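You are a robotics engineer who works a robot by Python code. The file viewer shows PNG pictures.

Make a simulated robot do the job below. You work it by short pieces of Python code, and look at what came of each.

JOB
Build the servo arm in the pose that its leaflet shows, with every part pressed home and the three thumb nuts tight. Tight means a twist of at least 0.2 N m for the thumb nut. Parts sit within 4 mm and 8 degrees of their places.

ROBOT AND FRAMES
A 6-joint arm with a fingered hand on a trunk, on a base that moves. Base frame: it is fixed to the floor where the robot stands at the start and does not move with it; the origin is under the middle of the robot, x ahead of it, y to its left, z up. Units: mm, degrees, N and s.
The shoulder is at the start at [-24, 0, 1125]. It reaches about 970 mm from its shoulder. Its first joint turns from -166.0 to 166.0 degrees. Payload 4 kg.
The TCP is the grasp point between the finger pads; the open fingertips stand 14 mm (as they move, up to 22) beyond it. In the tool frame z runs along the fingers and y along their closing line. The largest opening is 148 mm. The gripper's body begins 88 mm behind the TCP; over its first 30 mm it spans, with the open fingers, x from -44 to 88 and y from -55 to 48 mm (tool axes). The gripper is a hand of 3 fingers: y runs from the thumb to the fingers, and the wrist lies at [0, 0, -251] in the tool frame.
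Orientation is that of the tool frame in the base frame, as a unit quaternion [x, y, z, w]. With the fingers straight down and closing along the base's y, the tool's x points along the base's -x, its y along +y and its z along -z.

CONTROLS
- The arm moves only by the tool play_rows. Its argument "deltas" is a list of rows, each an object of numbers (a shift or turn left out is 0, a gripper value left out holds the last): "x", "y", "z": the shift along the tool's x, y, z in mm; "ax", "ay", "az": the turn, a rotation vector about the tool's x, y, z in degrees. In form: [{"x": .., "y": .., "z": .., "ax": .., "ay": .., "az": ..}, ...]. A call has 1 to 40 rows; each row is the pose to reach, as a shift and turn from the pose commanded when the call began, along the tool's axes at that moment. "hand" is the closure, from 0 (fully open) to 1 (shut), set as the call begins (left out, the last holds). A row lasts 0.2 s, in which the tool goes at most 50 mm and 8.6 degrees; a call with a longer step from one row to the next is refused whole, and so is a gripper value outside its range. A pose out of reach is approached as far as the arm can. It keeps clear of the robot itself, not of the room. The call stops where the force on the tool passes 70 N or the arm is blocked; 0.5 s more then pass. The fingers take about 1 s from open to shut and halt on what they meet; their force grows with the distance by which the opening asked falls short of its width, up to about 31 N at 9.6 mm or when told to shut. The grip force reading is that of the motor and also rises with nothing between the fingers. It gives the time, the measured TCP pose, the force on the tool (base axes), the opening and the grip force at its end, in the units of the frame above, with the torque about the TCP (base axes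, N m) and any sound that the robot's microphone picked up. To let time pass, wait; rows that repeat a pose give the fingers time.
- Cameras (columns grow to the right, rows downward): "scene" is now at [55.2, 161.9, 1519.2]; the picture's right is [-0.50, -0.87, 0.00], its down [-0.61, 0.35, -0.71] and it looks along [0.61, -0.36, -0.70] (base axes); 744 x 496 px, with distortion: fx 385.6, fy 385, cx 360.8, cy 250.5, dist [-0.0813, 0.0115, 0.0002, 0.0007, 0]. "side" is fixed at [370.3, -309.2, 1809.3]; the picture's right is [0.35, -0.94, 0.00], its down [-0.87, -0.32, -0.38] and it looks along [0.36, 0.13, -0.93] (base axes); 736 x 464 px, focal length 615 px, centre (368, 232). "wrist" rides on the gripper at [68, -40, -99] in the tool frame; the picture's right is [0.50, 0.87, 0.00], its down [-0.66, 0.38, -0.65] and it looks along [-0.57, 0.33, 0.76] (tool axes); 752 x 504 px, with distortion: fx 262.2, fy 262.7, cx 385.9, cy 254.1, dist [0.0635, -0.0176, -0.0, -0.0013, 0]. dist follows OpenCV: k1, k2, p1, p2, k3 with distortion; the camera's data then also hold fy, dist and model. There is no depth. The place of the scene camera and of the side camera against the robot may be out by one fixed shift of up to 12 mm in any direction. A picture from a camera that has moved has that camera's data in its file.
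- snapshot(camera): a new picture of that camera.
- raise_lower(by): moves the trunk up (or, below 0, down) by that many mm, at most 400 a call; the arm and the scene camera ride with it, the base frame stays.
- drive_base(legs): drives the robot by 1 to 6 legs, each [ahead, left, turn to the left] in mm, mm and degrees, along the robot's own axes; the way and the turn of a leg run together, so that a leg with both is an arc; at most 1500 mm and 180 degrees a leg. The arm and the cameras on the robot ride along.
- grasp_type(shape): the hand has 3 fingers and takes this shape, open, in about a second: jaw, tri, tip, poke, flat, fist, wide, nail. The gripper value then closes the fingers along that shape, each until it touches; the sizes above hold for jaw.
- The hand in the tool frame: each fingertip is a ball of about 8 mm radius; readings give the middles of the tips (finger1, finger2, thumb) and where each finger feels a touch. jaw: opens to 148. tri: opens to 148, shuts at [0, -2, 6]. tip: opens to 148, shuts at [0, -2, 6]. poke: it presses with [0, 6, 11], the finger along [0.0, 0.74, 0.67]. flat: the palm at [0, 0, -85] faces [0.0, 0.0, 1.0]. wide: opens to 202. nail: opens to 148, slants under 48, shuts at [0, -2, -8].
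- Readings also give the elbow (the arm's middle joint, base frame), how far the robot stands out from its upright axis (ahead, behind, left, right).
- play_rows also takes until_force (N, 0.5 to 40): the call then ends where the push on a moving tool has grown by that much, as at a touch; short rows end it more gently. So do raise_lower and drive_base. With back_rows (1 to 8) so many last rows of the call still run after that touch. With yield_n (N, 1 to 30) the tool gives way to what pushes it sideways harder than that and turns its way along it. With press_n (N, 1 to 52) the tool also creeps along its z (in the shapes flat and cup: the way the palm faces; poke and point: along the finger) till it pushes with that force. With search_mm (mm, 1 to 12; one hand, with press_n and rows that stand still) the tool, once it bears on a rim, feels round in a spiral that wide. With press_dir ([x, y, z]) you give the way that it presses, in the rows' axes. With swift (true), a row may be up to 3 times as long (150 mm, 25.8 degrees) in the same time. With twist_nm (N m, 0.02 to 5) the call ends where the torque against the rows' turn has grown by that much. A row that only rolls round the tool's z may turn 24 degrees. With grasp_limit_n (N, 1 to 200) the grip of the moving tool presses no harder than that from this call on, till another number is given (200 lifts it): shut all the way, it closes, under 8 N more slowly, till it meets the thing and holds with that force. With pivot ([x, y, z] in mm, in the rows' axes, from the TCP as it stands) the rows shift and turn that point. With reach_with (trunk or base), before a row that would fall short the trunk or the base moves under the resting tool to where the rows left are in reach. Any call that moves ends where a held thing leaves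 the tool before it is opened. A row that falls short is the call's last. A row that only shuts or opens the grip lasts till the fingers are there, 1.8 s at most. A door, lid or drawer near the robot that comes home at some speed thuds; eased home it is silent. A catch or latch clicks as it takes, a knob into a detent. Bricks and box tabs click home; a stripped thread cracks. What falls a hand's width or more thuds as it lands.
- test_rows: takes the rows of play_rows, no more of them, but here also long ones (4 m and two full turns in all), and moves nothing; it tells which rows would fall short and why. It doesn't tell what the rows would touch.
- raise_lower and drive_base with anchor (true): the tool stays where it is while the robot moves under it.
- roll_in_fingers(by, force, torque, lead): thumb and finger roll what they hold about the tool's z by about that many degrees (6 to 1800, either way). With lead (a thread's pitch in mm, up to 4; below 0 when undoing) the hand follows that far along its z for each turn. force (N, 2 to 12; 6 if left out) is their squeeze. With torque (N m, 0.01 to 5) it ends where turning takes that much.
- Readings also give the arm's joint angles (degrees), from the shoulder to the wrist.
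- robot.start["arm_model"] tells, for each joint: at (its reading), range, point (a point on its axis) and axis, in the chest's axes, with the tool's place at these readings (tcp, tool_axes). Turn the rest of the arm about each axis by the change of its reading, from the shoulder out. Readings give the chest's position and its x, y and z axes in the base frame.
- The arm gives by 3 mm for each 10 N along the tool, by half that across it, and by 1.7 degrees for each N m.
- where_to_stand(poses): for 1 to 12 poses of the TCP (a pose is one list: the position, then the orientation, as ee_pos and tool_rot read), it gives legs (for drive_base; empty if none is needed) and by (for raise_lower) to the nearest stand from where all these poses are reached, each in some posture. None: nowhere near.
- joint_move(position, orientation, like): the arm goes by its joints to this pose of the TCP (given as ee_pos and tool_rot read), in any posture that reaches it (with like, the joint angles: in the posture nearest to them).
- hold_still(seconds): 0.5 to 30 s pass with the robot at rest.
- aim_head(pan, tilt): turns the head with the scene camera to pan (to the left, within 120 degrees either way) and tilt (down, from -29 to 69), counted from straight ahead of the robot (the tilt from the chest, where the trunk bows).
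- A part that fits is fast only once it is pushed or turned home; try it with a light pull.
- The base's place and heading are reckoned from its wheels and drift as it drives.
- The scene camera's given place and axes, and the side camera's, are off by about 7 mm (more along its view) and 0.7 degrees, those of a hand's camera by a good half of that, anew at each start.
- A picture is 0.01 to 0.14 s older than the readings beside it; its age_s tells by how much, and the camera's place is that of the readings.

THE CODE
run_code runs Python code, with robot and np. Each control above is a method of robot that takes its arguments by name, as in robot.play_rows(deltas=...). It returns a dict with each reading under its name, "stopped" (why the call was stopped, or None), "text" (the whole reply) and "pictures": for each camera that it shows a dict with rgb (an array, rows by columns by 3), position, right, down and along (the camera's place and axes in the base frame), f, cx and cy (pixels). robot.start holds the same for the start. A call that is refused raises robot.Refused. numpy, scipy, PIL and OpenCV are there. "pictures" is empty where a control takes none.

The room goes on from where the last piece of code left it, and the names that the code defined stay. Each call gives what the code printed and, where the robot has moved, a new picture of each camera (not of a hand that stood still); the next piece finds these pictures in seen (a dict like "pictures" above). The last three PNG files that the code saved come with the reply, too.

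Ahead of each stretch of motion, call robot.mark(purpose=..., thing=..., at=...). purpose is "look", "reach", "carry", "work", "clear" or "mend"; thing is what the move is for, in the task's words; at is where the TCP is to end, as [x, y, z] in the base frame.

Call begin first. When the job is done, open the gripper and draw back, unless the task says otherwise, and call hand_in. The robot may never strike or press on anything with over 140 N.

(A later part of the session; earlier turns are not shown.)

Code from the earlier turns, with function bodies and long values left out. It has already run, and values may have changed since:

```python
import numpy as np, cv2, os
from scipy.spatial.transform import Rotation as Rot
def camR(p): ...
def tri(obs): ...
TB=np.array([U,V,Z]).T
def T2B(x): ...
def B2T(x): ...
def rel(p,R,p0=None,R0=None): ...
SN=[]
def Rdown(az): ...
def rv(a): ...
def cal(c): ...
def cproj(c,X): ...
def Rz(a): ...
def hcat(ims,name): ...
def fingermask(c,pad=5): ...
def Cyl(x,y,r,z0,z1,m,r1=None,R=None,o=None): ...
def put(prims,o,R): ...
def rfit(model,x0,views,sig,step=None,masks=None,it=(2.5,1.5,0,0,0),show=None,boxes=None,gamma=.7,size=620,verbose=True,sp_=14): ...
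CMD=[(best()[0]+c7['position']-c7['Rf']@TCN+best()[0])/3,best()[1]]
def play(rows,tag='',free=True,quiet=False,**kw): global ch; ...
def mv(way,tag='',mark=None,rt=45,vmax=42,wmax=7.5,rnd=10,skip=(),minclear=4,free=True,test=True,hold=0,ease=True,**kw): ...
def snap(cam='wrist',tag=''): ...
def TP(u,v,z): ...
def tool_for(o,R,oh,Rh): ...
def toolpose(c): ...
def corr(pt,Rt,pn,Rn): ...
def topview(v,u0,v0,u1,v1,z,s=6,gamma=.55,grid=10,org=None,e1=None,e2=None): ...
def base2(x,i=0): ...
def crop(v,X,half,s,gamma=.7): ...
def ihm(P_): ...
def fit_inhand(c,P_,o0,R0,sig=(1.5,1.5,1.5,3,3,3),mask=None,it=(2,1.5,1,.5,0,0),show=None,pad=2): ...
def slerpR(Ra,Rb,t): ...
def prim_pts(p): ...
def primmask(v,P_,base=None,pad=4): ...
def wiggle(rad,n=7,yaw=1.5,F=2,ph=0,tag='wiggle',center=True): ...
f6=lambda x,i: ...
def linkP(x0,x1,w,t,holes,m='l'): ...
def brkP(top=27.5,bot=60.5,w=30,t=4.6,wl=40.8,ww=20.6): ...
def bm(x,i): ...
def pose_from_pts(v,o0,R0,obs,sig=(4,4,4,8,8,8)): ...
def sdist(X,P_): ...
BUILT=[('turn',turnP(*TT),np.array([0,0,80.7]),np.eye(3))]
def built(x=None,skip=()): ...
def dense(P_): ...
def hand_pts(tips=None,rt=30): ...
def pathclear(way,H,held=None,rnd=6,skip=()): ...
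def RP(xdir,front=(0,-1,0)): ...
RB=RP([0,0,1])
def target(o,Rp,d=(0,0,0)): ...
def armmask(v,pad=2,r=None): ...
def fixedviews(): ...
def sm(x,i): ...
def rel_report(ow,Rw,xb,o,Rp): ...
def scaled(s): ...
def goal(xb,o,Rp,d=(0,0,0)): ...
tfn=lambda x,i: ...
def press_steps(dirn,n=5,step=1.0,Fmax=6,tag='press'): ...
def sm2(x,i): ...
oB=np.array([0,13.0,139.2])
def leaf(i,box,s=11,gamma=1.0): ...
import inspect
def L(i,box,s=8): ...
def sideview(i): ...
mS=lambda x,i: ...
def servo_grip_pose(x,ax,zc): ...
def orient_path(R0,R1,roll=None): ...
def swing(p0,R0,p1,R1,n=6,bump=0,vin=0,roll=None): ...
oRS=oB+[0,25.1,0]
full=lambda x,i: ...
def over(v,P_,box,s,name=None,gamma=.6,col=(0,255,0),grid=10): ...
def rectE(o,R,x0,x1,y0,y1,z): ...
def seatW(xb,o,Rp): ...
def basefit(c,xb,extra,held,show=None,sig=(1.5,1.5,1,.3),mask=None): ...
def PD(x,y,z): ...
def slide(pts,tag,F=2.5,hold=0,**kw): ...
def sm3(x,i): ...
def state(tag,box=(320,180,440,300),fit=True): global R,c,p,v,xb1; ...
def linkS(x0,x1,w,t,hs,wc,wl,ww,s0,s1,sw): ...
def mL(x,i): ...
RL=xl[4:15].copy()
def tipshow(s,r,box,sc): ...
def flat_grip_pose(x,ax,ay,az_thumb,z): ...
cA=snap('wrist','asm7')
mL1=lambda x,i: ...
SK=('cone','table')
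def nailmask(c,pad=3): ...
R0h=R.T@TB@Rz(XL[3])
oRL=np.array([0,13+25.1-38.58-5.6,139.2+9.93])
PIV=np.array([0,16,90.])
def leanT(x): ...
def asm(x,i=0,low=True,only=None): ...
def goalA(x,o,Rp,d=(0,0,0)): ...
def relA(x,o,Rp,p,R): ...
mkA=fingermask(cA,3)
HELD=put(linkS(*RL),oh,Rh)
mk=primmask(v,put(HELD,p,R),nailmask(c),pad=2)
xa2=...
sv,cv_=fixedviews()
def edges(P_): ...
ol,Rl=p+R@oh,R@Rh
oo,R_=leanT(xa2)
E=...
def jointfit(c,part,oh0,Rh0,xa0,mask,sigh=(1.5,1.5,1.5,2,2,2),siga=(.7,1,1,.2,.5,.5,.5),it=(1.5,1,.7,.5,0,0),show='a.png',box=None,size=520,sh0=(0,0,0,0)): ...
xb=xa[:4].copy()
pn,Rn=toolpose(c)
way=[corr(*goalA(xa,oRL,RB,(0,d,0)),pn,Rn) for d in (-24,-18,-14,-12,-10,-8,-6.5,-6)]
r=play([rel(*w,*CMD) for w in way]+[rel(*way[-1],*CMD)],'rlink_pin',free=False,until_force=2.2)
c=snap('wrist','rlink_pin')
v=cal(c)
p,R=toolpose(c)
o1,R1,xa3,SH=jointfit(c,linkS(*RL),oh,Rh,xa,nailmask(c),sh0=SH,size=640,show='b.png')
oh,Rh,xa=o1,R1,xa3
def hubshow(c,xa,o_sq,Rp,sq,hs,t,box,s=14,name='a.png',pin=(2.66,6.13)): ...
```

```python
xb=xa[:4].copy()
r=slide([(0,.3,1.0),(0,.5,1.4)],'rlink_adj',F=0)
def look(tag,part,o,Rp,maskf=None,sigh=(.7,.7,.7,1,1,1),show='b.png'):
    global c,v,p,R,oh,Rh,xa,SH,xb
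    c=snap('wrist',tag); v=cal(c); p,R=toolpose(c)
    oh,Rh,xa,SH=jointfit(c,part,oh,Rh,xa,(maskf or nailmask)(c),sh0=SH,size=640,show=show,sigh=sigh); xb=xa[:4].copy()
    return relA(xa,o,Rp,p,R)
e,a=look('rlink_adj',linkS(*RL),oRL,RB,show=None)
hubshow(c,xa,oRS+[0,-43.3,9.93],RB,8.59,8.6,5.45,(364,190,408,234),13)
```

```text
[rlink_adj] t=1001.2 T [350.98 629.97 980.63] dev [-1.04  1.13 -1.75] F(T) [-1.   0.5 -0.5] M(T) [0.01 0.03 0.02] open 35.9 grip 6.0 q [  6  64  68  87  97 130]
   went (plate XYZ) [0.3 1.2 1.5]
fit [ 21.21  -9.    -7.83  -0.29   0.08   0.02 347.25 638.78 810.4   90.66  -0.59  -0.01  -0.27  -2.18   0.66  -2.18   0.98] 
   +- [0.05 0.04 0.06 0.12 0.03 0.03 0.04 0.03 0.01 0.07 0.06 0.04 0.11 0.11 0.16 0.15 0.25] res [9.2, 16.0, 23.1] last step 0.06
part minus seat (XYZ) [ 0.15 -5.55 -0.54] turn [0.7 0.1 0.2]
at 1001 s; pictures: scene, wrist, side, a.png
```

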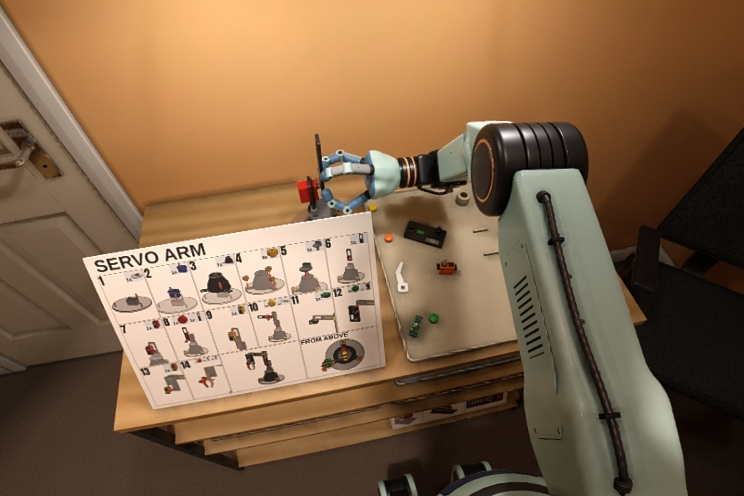

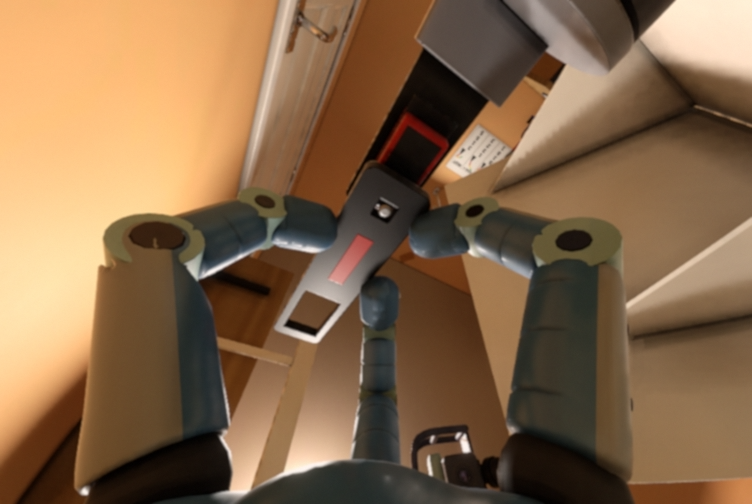

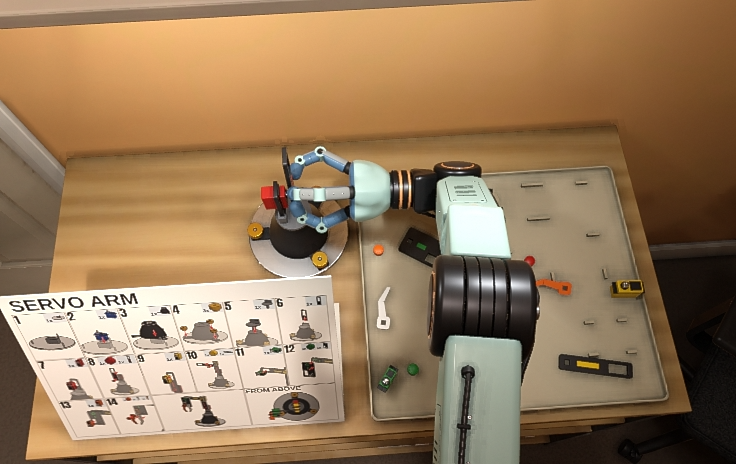

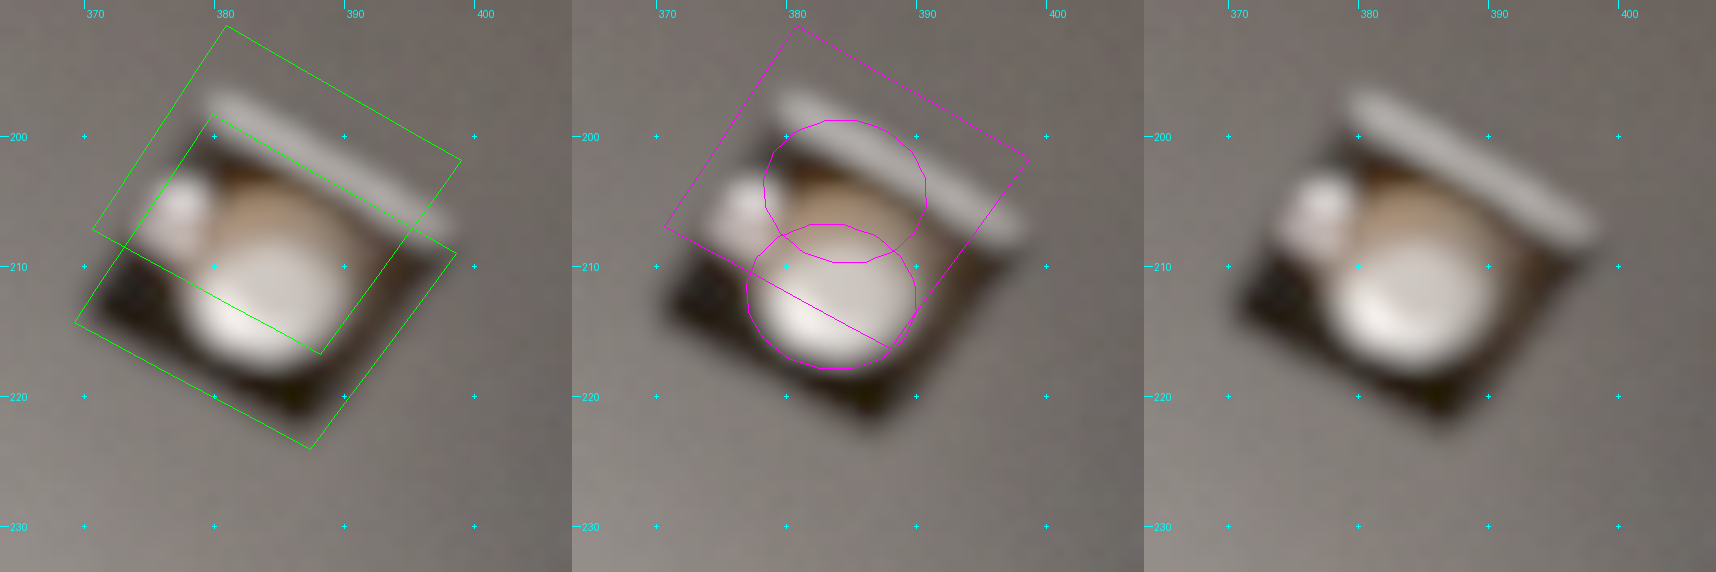

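```python
r=slide([(-.1,0,.6)]+[(-.1,y,.6) for y in (.6,1.2,1.8,2.4,3,3.6,4.2,4.8,5.4,6,6.6)],'rlink_on',F=2.2); print(r['fingertips'],r.get('touch'))
e,a=look('rlink_on',linkS(*RL),oRL,RB,sigh=(1,1,2,3,3,2))
hubshow(c,xa,oRS+[0,-43.3,9.93],RB,8.59,8.6,5.45,(364,190,408,234),13)
```

```text
[rlink_on] t=1003.6 T [348.95 629.71 980.35] dev [ 3.52  1.04 -2.63] F(T) [-0.8  0.6 -0.9] M(T) [0.02 0.04 0.  ] open 35.9 grip 5.8 q [  5  64  68  87  97 130]
   STOP: stopped in row 9: the force on the tool changed by as much as was asked; the commanded pose now lies on the row's line, as far along as the tool got
   went (plate XYZ) [-0.2  2.  -0.3]
[[21.4, 13.4, -9.0], [-20.9, 14.1, -8.7], [0.6, -27.5, -8.0]] [[19.1, 7.0, -1.7], [-19.2, 6.2, -1.5], [1.9, -23.9, -2.1]]
fit [ 21.59  -9.5   -8.42   0.49   0.23  -0.38 348.03 639.01 810.21  90.85  -0.11  -0.41  -0.05  -2.81   0.37  -2.66   0.44] 
   +- [0.05 0.04 0.05 0.12 0.03 0.04 0.04 0.03 0.01 0.07 0.09 0.05 0.1  0.12 0.17 0.15 0.25] res [7.6, 15.4, 22.7] last step 0.08
part minus seat (XYZ) [ 0.55 -2.58 -0.82] turn [-0.2  0.2 -0.6]
at 1004 s; pictures: scene, wrist, side, b.png, a.png
```

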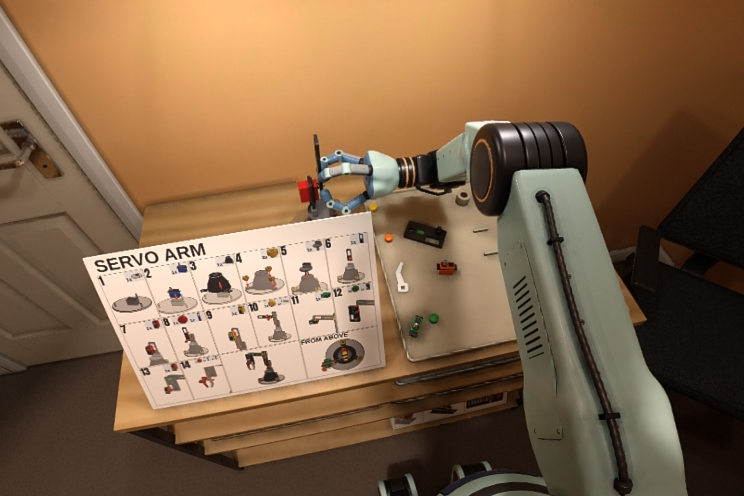

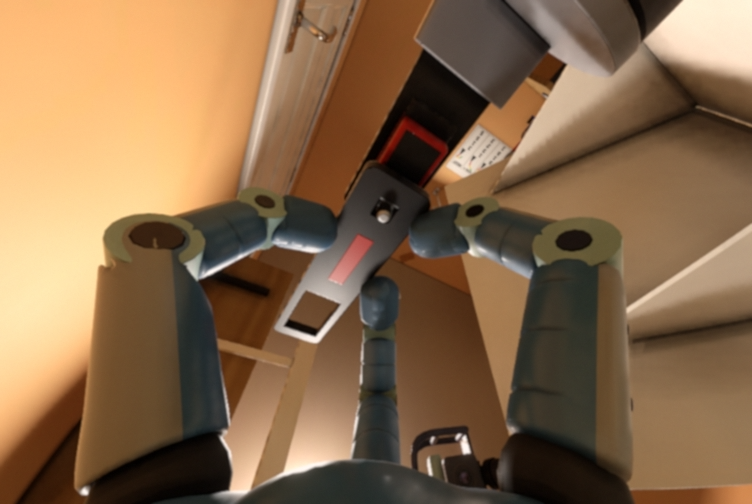

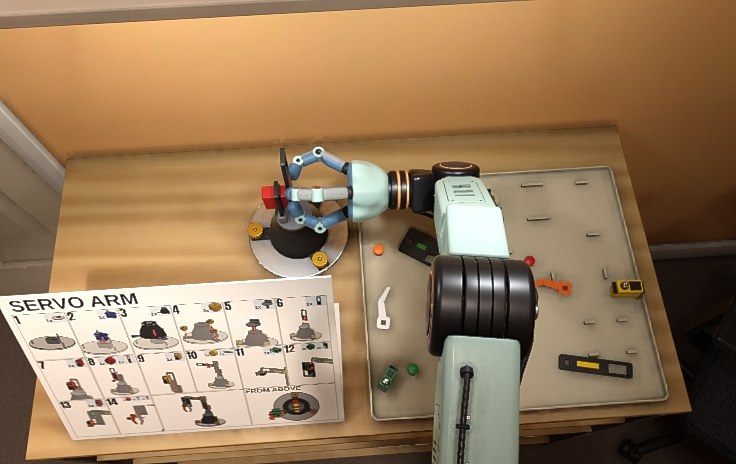

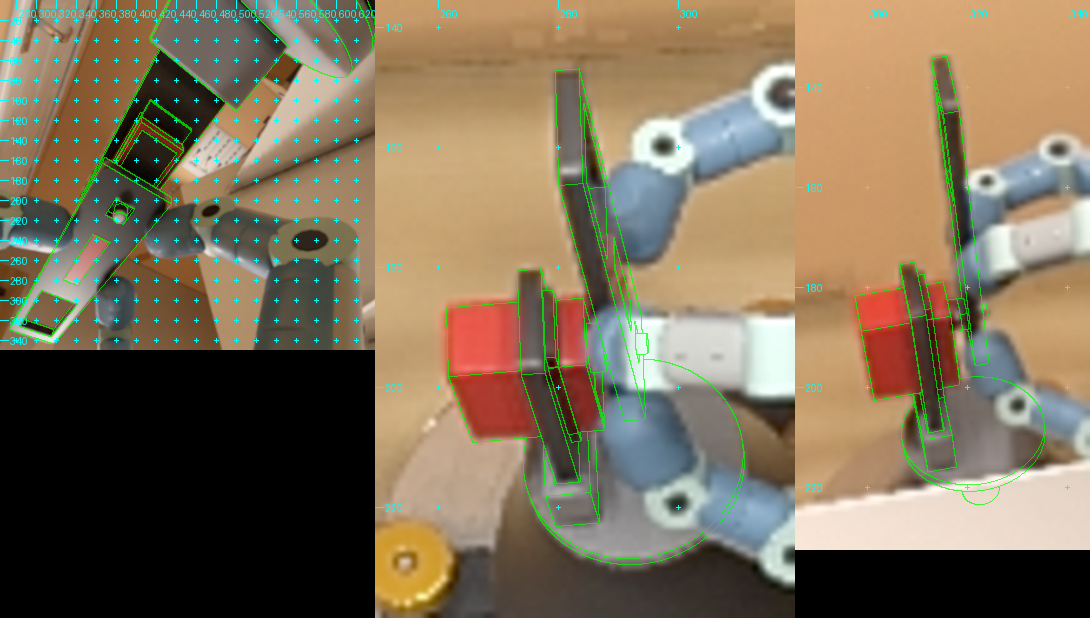

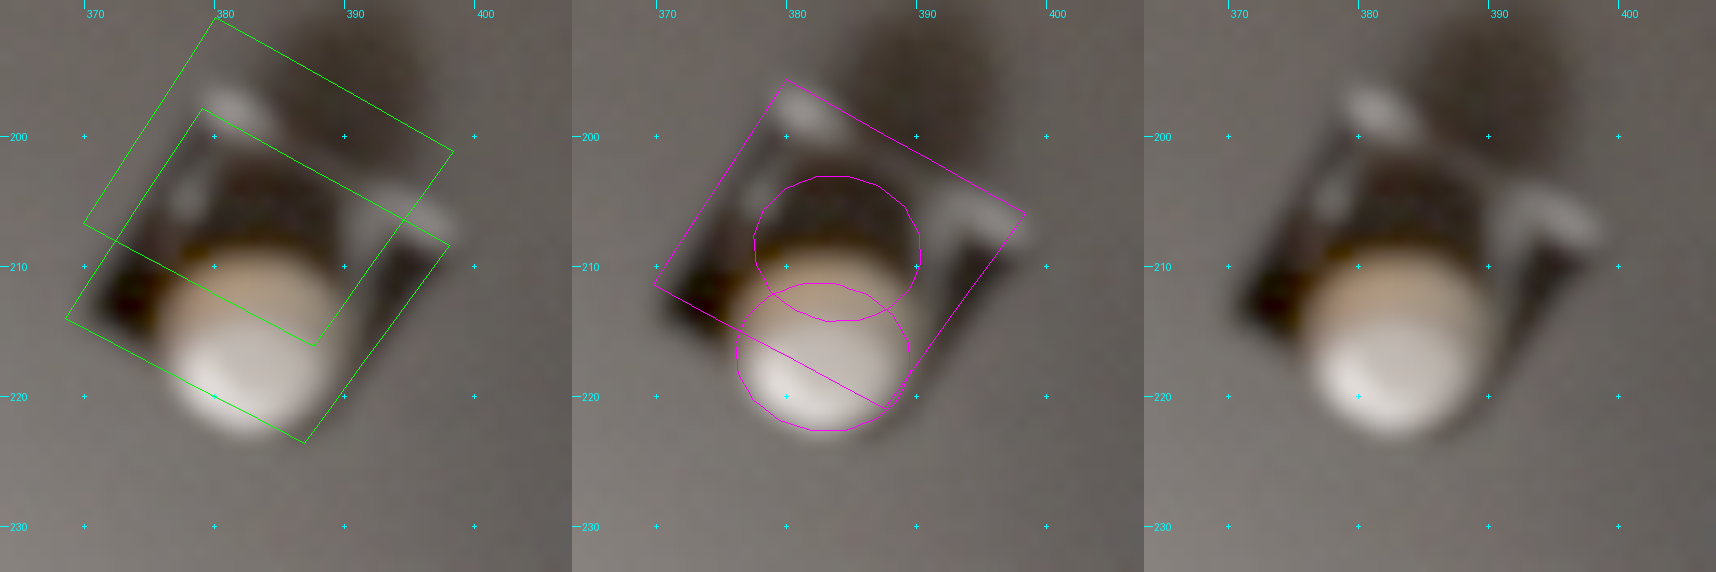

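```python
robot.mark(purpose='work',thing='red-stripe link',at=[float(x) for x in CMD[0]+PD(0,3,0)])
r=press_steps(PD(0,1,0),n=6,step=1.0,Fmax=4.2,tag='rlink_press'); print(r['fingertips'],r.get('touch'))
e,a=look('rlink_press',linkS(*RL),oRL,RB,sigh=(1,1,2,3,3,2))
hubshow(c,xa,oRS+[0,-43.3,9.93],RB,8.59,8.6,5.45,(364,190,408,234),13)
```

```text
went 1.2 F -0.6 [-0.6  0.2  0.3]  
went 2.1 F 1.1 [ 1.1  0.2 -2.6]  
went 3.5 F 0.4 [ 0.4  0.4 -2.1]  
went 3.6 F 0.1 [ 0.1  0.3 -3.4]  
went 4.5 F 1.7 [ 1.7 -0.4 -3.1]  
went 4.7 F 1.6 [ 1.5  0.9 -1.4]  
[[21.4, 13.4, -9.0], [-20.8, 12.6, -9.1], [0.6, -27.5, -8.0]] [[19.1, 6.1, -3.4], [-18.9, 5.8, -1.1], [3.0, -24.6, -2.2]]
fit [ 21.73  -9.69  -8.8   -0.08   0.73  -0.19 348.28 639.66 810.45  91.08  -2.23  -0.42  -0.54  -3.07   0.93  -3.19   1.4 ] 
   +- [0.05 0.04 0.05 0.13 0.03 0.04 0.04 0.03 0.01 0.07 0.08 0.04 0.09 0.1  0.15 0.14 0.25] res [8.6, 15.2, 23.0] last step 0.09
part minus seat (XYZ) [ 0.54 -0.21 -1.06] turn [ 1.2  0.  -0.4]
at 1007 s; pictures: scene, wrist, side, b.png, a.png
```

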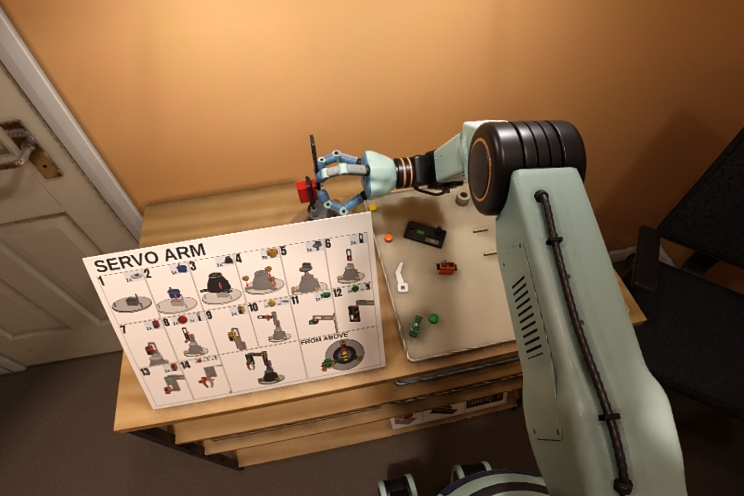

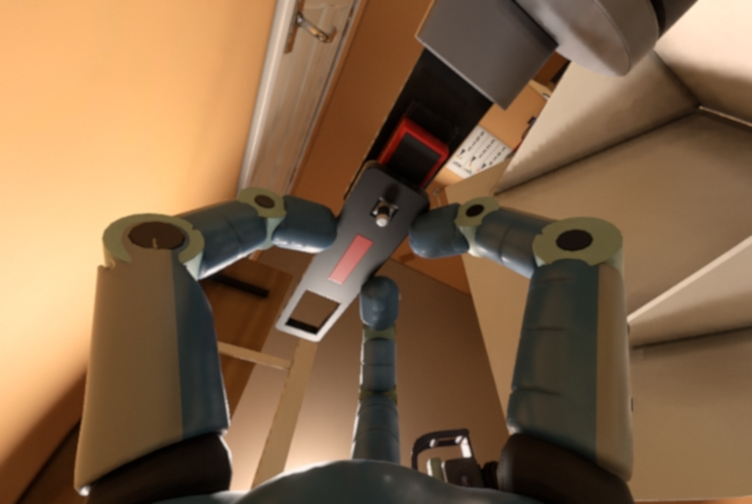

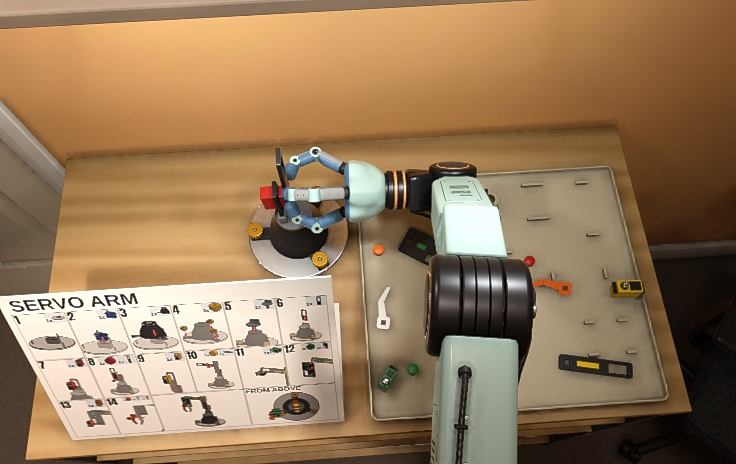

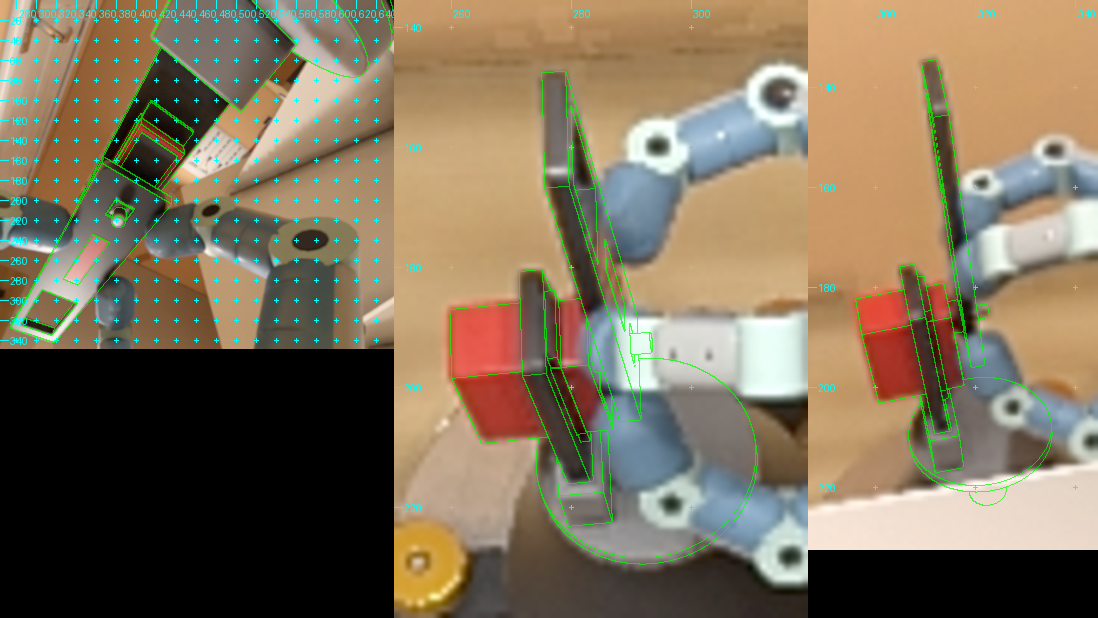

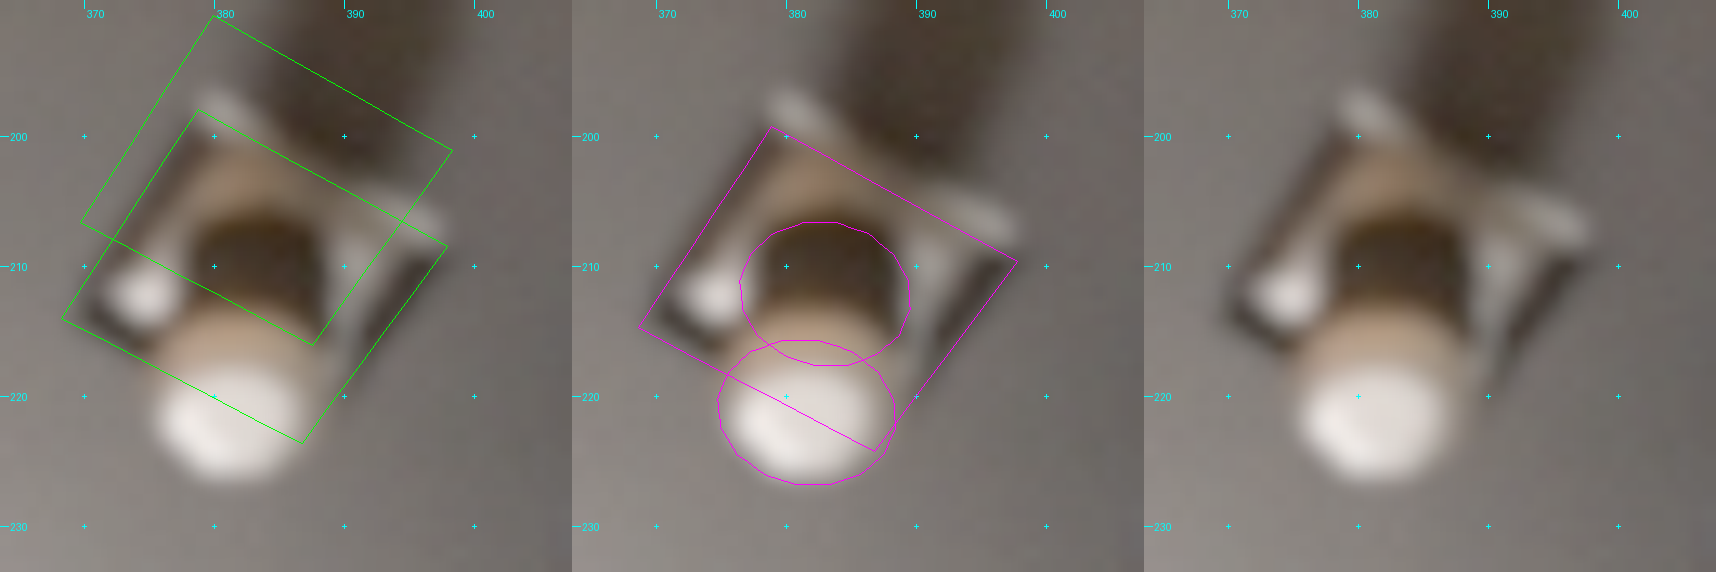

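```python
r=press_steps(PD(0,1,-.25),n=4,step=1.0,Fmax=4.2,tag='rlink_press'); print(r['fingertips'],r.get('touch'))
e,a=look('rlink_press',linkS(*RL),oRL,RB,sigh=(.5,.5,.5,3,3,2))
```

```text
went 1.6 F 2.2 [ 2.5 -0.8 -1. ] snap 
[[21.4, 13.4, -9.0], [-20.8, 12.6, -9.1], [0.6, -27.5, -8.0]] [[19.8, 6.4, -2.8], [-19.5, 5.8, -0.6], [2.6, -24.9, -1.8]]
fit [ 21.61  -9.66  -9.08   0.16   0.83   0.02 348.17 639.14 810.45  91.23  -3.05  -0.43  -0.71  -2.63   0.51  -2.99   0.9 ] 
   +- [0.05 0.04 0.05 0.11 0.03 0.04 0.04 0.03 0.01 0.07 0.08 0.05 0.1  0.1  0.15 0.13 0.24] res [9.0, 14.9, 22.5] last step 0.05
part minus seat (XYZ) [ 0.71 -0.36 -1.33] turn [ 1.2  0.1 -0.4]
at 1007 s; pictures: scene, wrist, side, b.png
```

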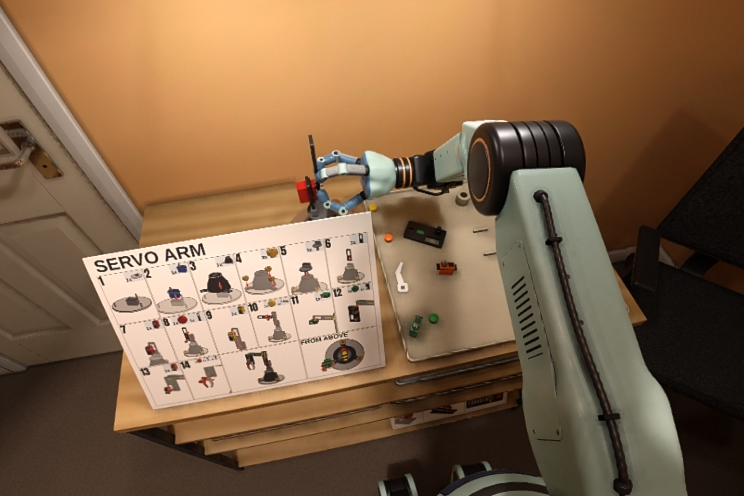

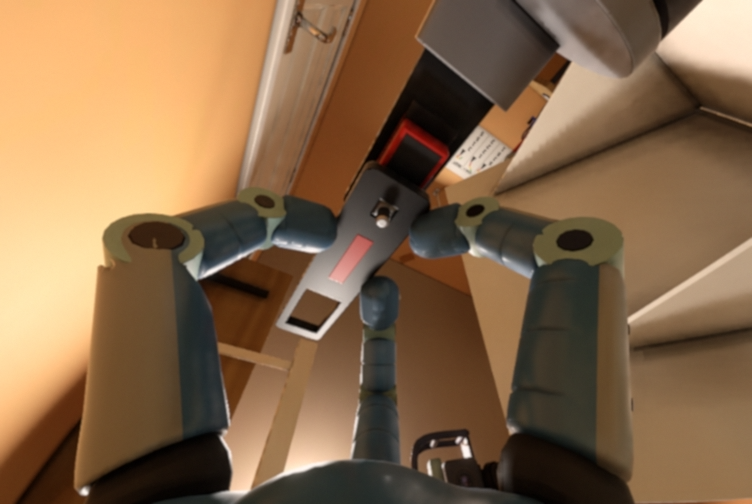

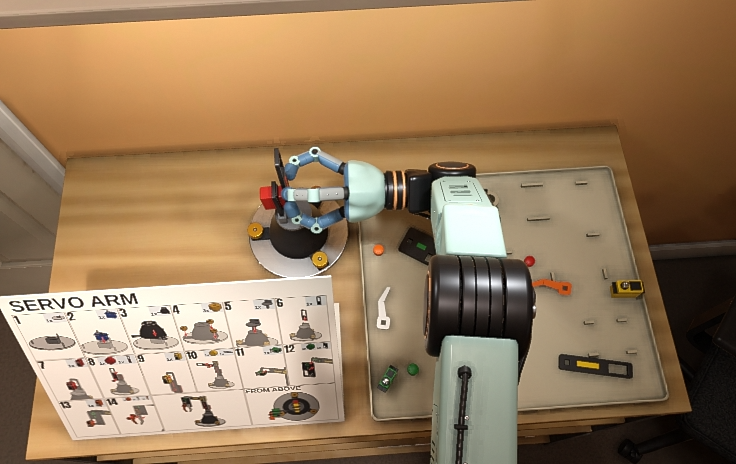

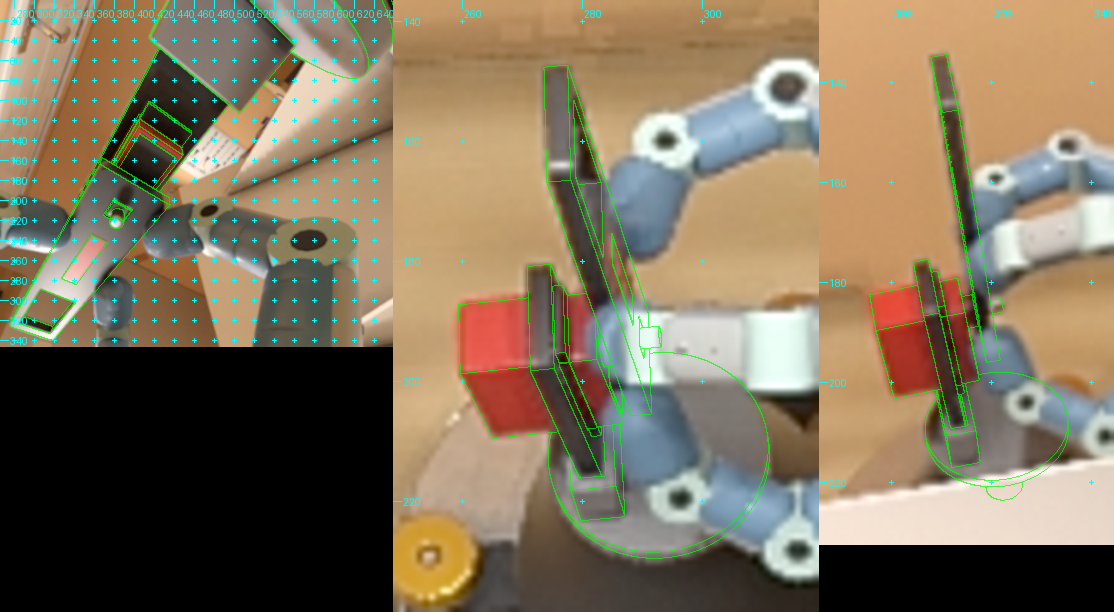

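```python
BUILT.append(('rlink',linkS(*RL),oRL,RB))
WV=[s for s in SN if s['cam']=='wrist' and 'pf' in s]
ids=[17,112,156]+[s['id'] for s in WV if s['tag']=='to_rlink']
vs=[cal(SN[i]) for i in ids]
hcat([crop(w,TP(741,556,812),30,7) for w in vs],'a.png')
def capP(r=8.3,h=10,dome=2): return [Cyl(0,0,r,0,h,'c')]
mC=lambda x,i:put(capP(x[3],x[4]),TP(x[0]+x[5+2*i],x[1]+x[6+2*i],x[2]),TB)
ms=[fingermask(SN[i],3) for i in ids[:3]]+[nailmask(SN[ids[3]])]
xc=rfit(mC,np.r_[741,557,805.8,8.2,11,np.zeros(8)],vs,[4,4,.3,1,3]+[.7]*8,step=[.25]*13,masks=ms,show='b.png',size=420)
```

```text
fit [741.54 554.77 806.12   7.5    9.15   0.14   1.63   0.34  -0.4   -1.58  -0.55   1.12  -0.74] 
   +- [0.36 0.37 0.22 0.06 0.17 0.4  0.41 0.38 0.37 0.38 0.41 0.4  0.37] res [8.4, 11.1, 11.4, 8.8] last step 0.28
at 1007 s; pictures: a.png, b.png
```

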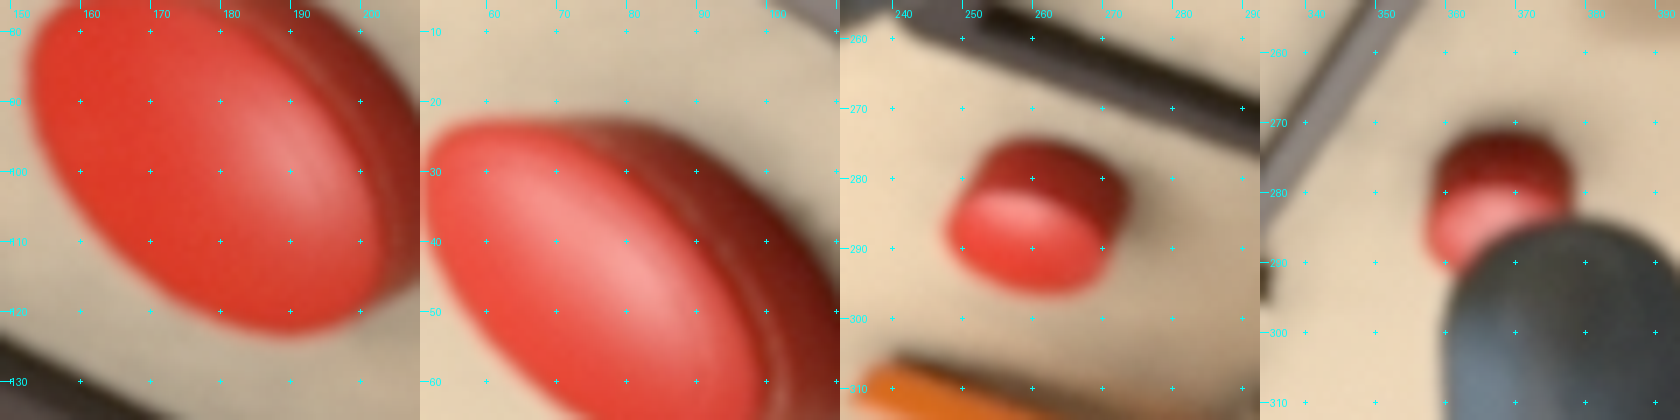

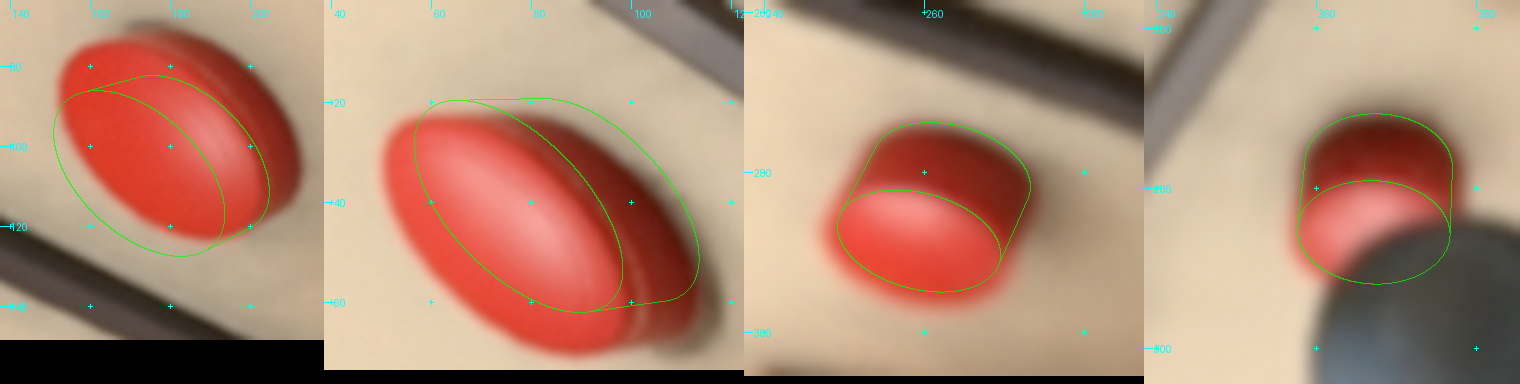

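```python
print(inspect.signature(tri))
X=tri([(vs[0],(177.5,96.5)),(vs[1],(77,47)),(vs[2],(259.3,289.3)),(vs[3],(367,286))]); print(X); 
X=X[0] if isinstance(X,tuple) else X
t=B2T(X); print(t)
xc=rfit(mC,np.r_[t[0],t[1],805.8,8.5,t[2]-805.8,np.zeros(8)],vs,[4,4,.3,1,3]+[1]*8,step=[.25]*13,masks=ms,show='b.png',size=420,it=(3,2,1.5,1,0,0))
```

```text
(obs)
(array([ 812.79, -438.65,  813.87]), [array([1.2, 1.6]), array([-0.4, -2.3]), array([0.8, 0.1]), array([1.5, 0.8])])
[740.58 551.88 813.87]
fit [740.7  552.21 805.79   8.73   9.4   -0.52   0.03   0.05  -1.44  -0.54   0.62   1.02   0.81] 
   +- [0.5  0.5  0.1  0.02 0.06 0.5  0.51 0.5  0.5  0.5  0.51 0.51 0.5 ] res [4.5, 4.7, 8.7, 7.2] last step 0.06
at 1007 s; pictures: b.png
```

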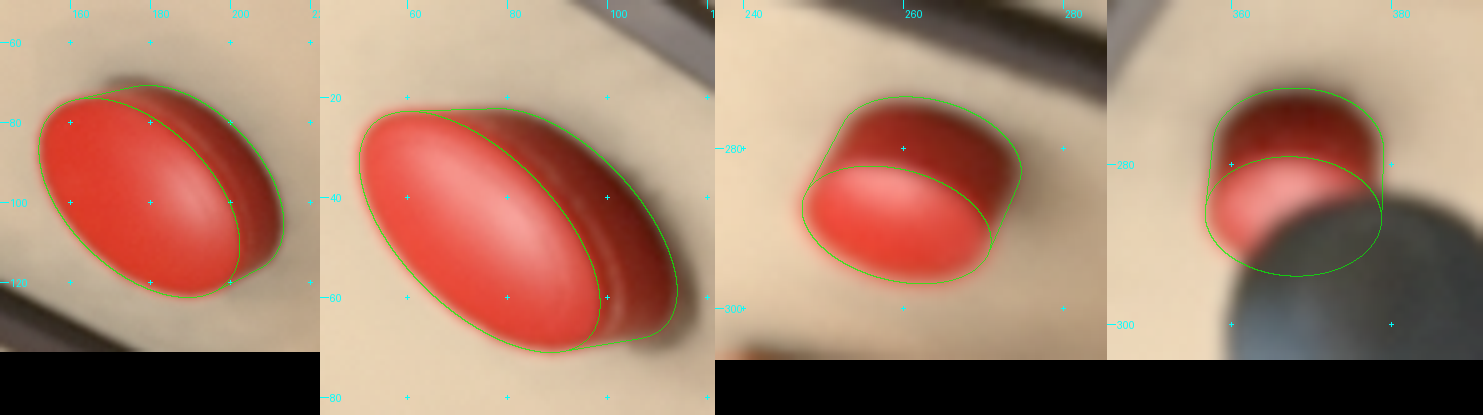

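```python
CAP=(8.7,9.4); XC=np.array([740.7,552.4,805.8])
robot.mark(purpose='clear',thing='red-stripe link',at=[float(x) for x in CMD[0]+PD(0,-40,0)])
r=slide([(0,-1,0),(0,-2,0),(0,-2.5,0),(0,-5,0),(0,-12,0),(0,-26,0),(0,-38,0),(0,-42,0)],'rlink_off',F=0,hand=.69); print(r['fingertips'])
cA=snap('wrist','asm8')
xa=rfit(asm,np.r_[xb,-.5,0,0],[cal(cA)],[1.5,1.5,1,.3,1.5,1.5,1],step=[.25]*3+[.3]*4,masks=[nailmask(cA)],it=(2,1.5,1,.5,0,0),show='a.png',size=800,boxes=[(240,0,620,340)])
```

```text
[rlink_off] t=1008.8 T [382.75 629.54 981.48] dev [-1.43 -0.87  1.25] F(T) [0.9 0.6 0. ] M(T) [ 0.    0.   -0.02] open 47.3 grip 0.1 q [  8  65  66  85  99 131]
   went (plate XYZ) [ -0.9 -39.9   0.3]
[[27.6, 14.0, -7.8], [-25.8, 14.7, -7.8], [-0.5, -31.4, -7.8]]
fit [348.07 638.97 810.69  91.66  -0.36  -0.05  -1.26] 
   +- [0.04 0.03 0.01 0.07 0.02 0.02 0.09] res [8.7] last step 0.05
at 1009 s; pictures: scene, wrist, side, a.png
```

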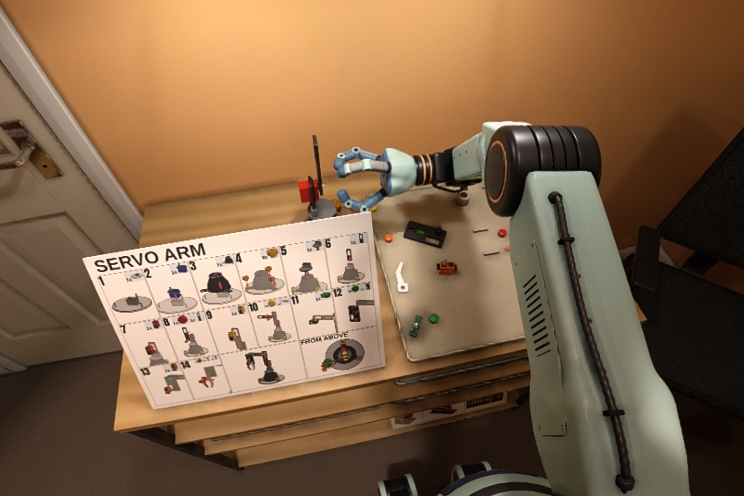

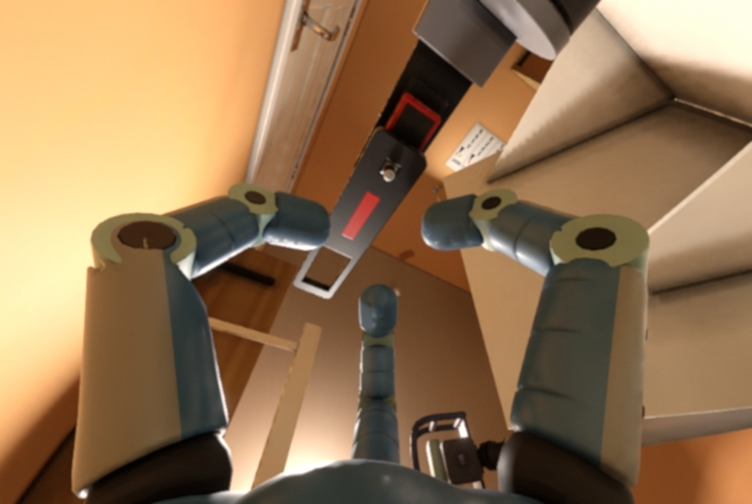

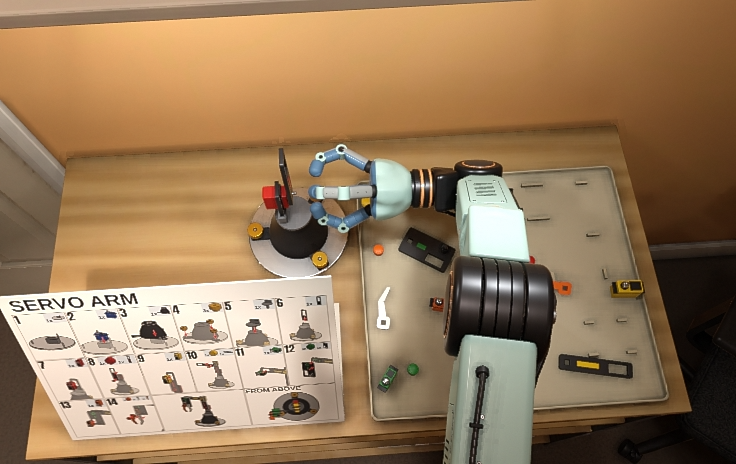

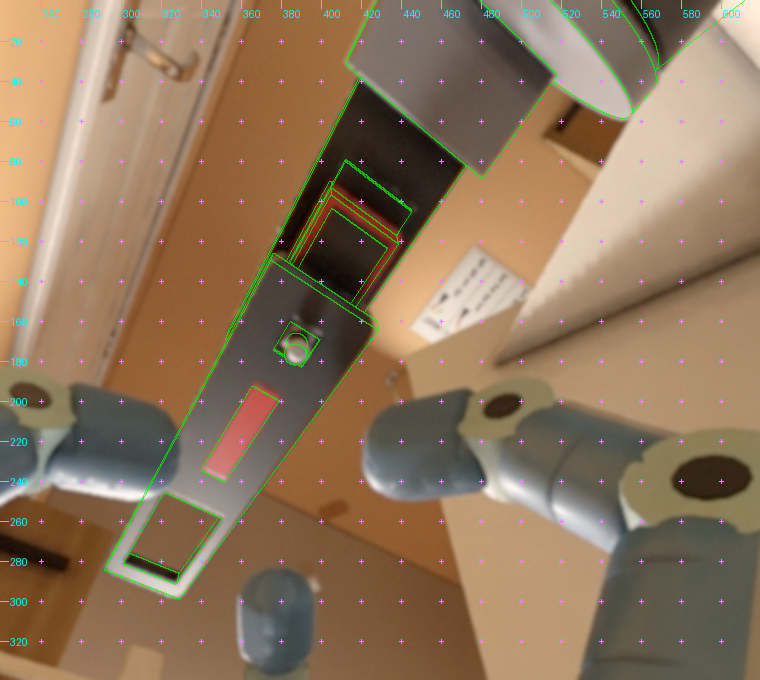

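```python
sv,cv_=fixedviews()
s0=[s for s in SN if s['cam']=='side'][-1]
a=topview(sideview(9),660,480,830,620,812,4.5); b=topview(cal(SN[17]),660,480,830,620,812,4.5)
hcat([a,b],'a.png')
```

```text
at 1009 s; pictures: a.png
```

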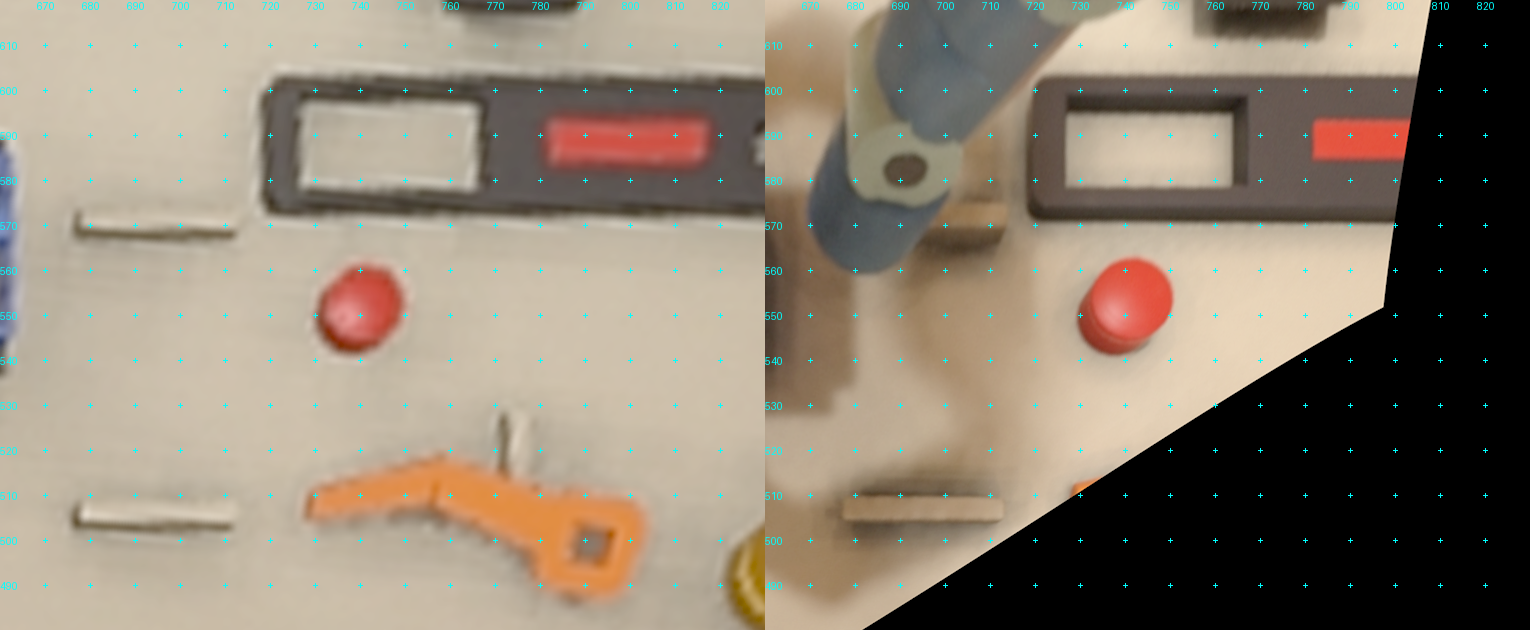

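```python
Rg=Rdown(107+270); pg=TP(XC[0],XC[1],806.7)
robot.mark(purpose='reach',thing='red cap',at=[float(x) for x in pg])
p0,R0=CMD
way=swing(p0,R0,pg+[0,0,36],Rg,7,bump=22)
r=mv(way,'to_rcap',rt=30,wmax=8,hold=1,hand=.84,skip=SK); print(r['fingertips'])
c=snap('wrist','to_rcap'); v=cal(c)
mC1=lambda x,i:put(capP(*CAP),TP(*x[:3]),TB)
x1=rfit(mC1,XC,[v],[3,3,.2],step=[.25]*3,masks=[nailmask(c,2)],show='a.png',it=(3,2,1.5,1,0,0),size=400)
```

```text
tilt 92 roll -19
[to_rcap] t=1012.0 T [740.5  552.24 845.14] dev [-0.2  -0.16  2.44] F(T) [ 0.1 -0.4  0.5] M(T) [ 0.01 -0.    0.  ] open 23.2 grip 0.1 q [ 20  47  81   4  45 137]
[[17.6, 10.2, -7.9], [-17.6, 10.7, -8.3], [0.2, -19.7, -9.2]]
fit [739.79 551.72 805.85] 
   +- [0.11 0.1  0.17] res [3.4] last step 0.04
at 1012 s; pictures: scene, wrist, side, a.png
```

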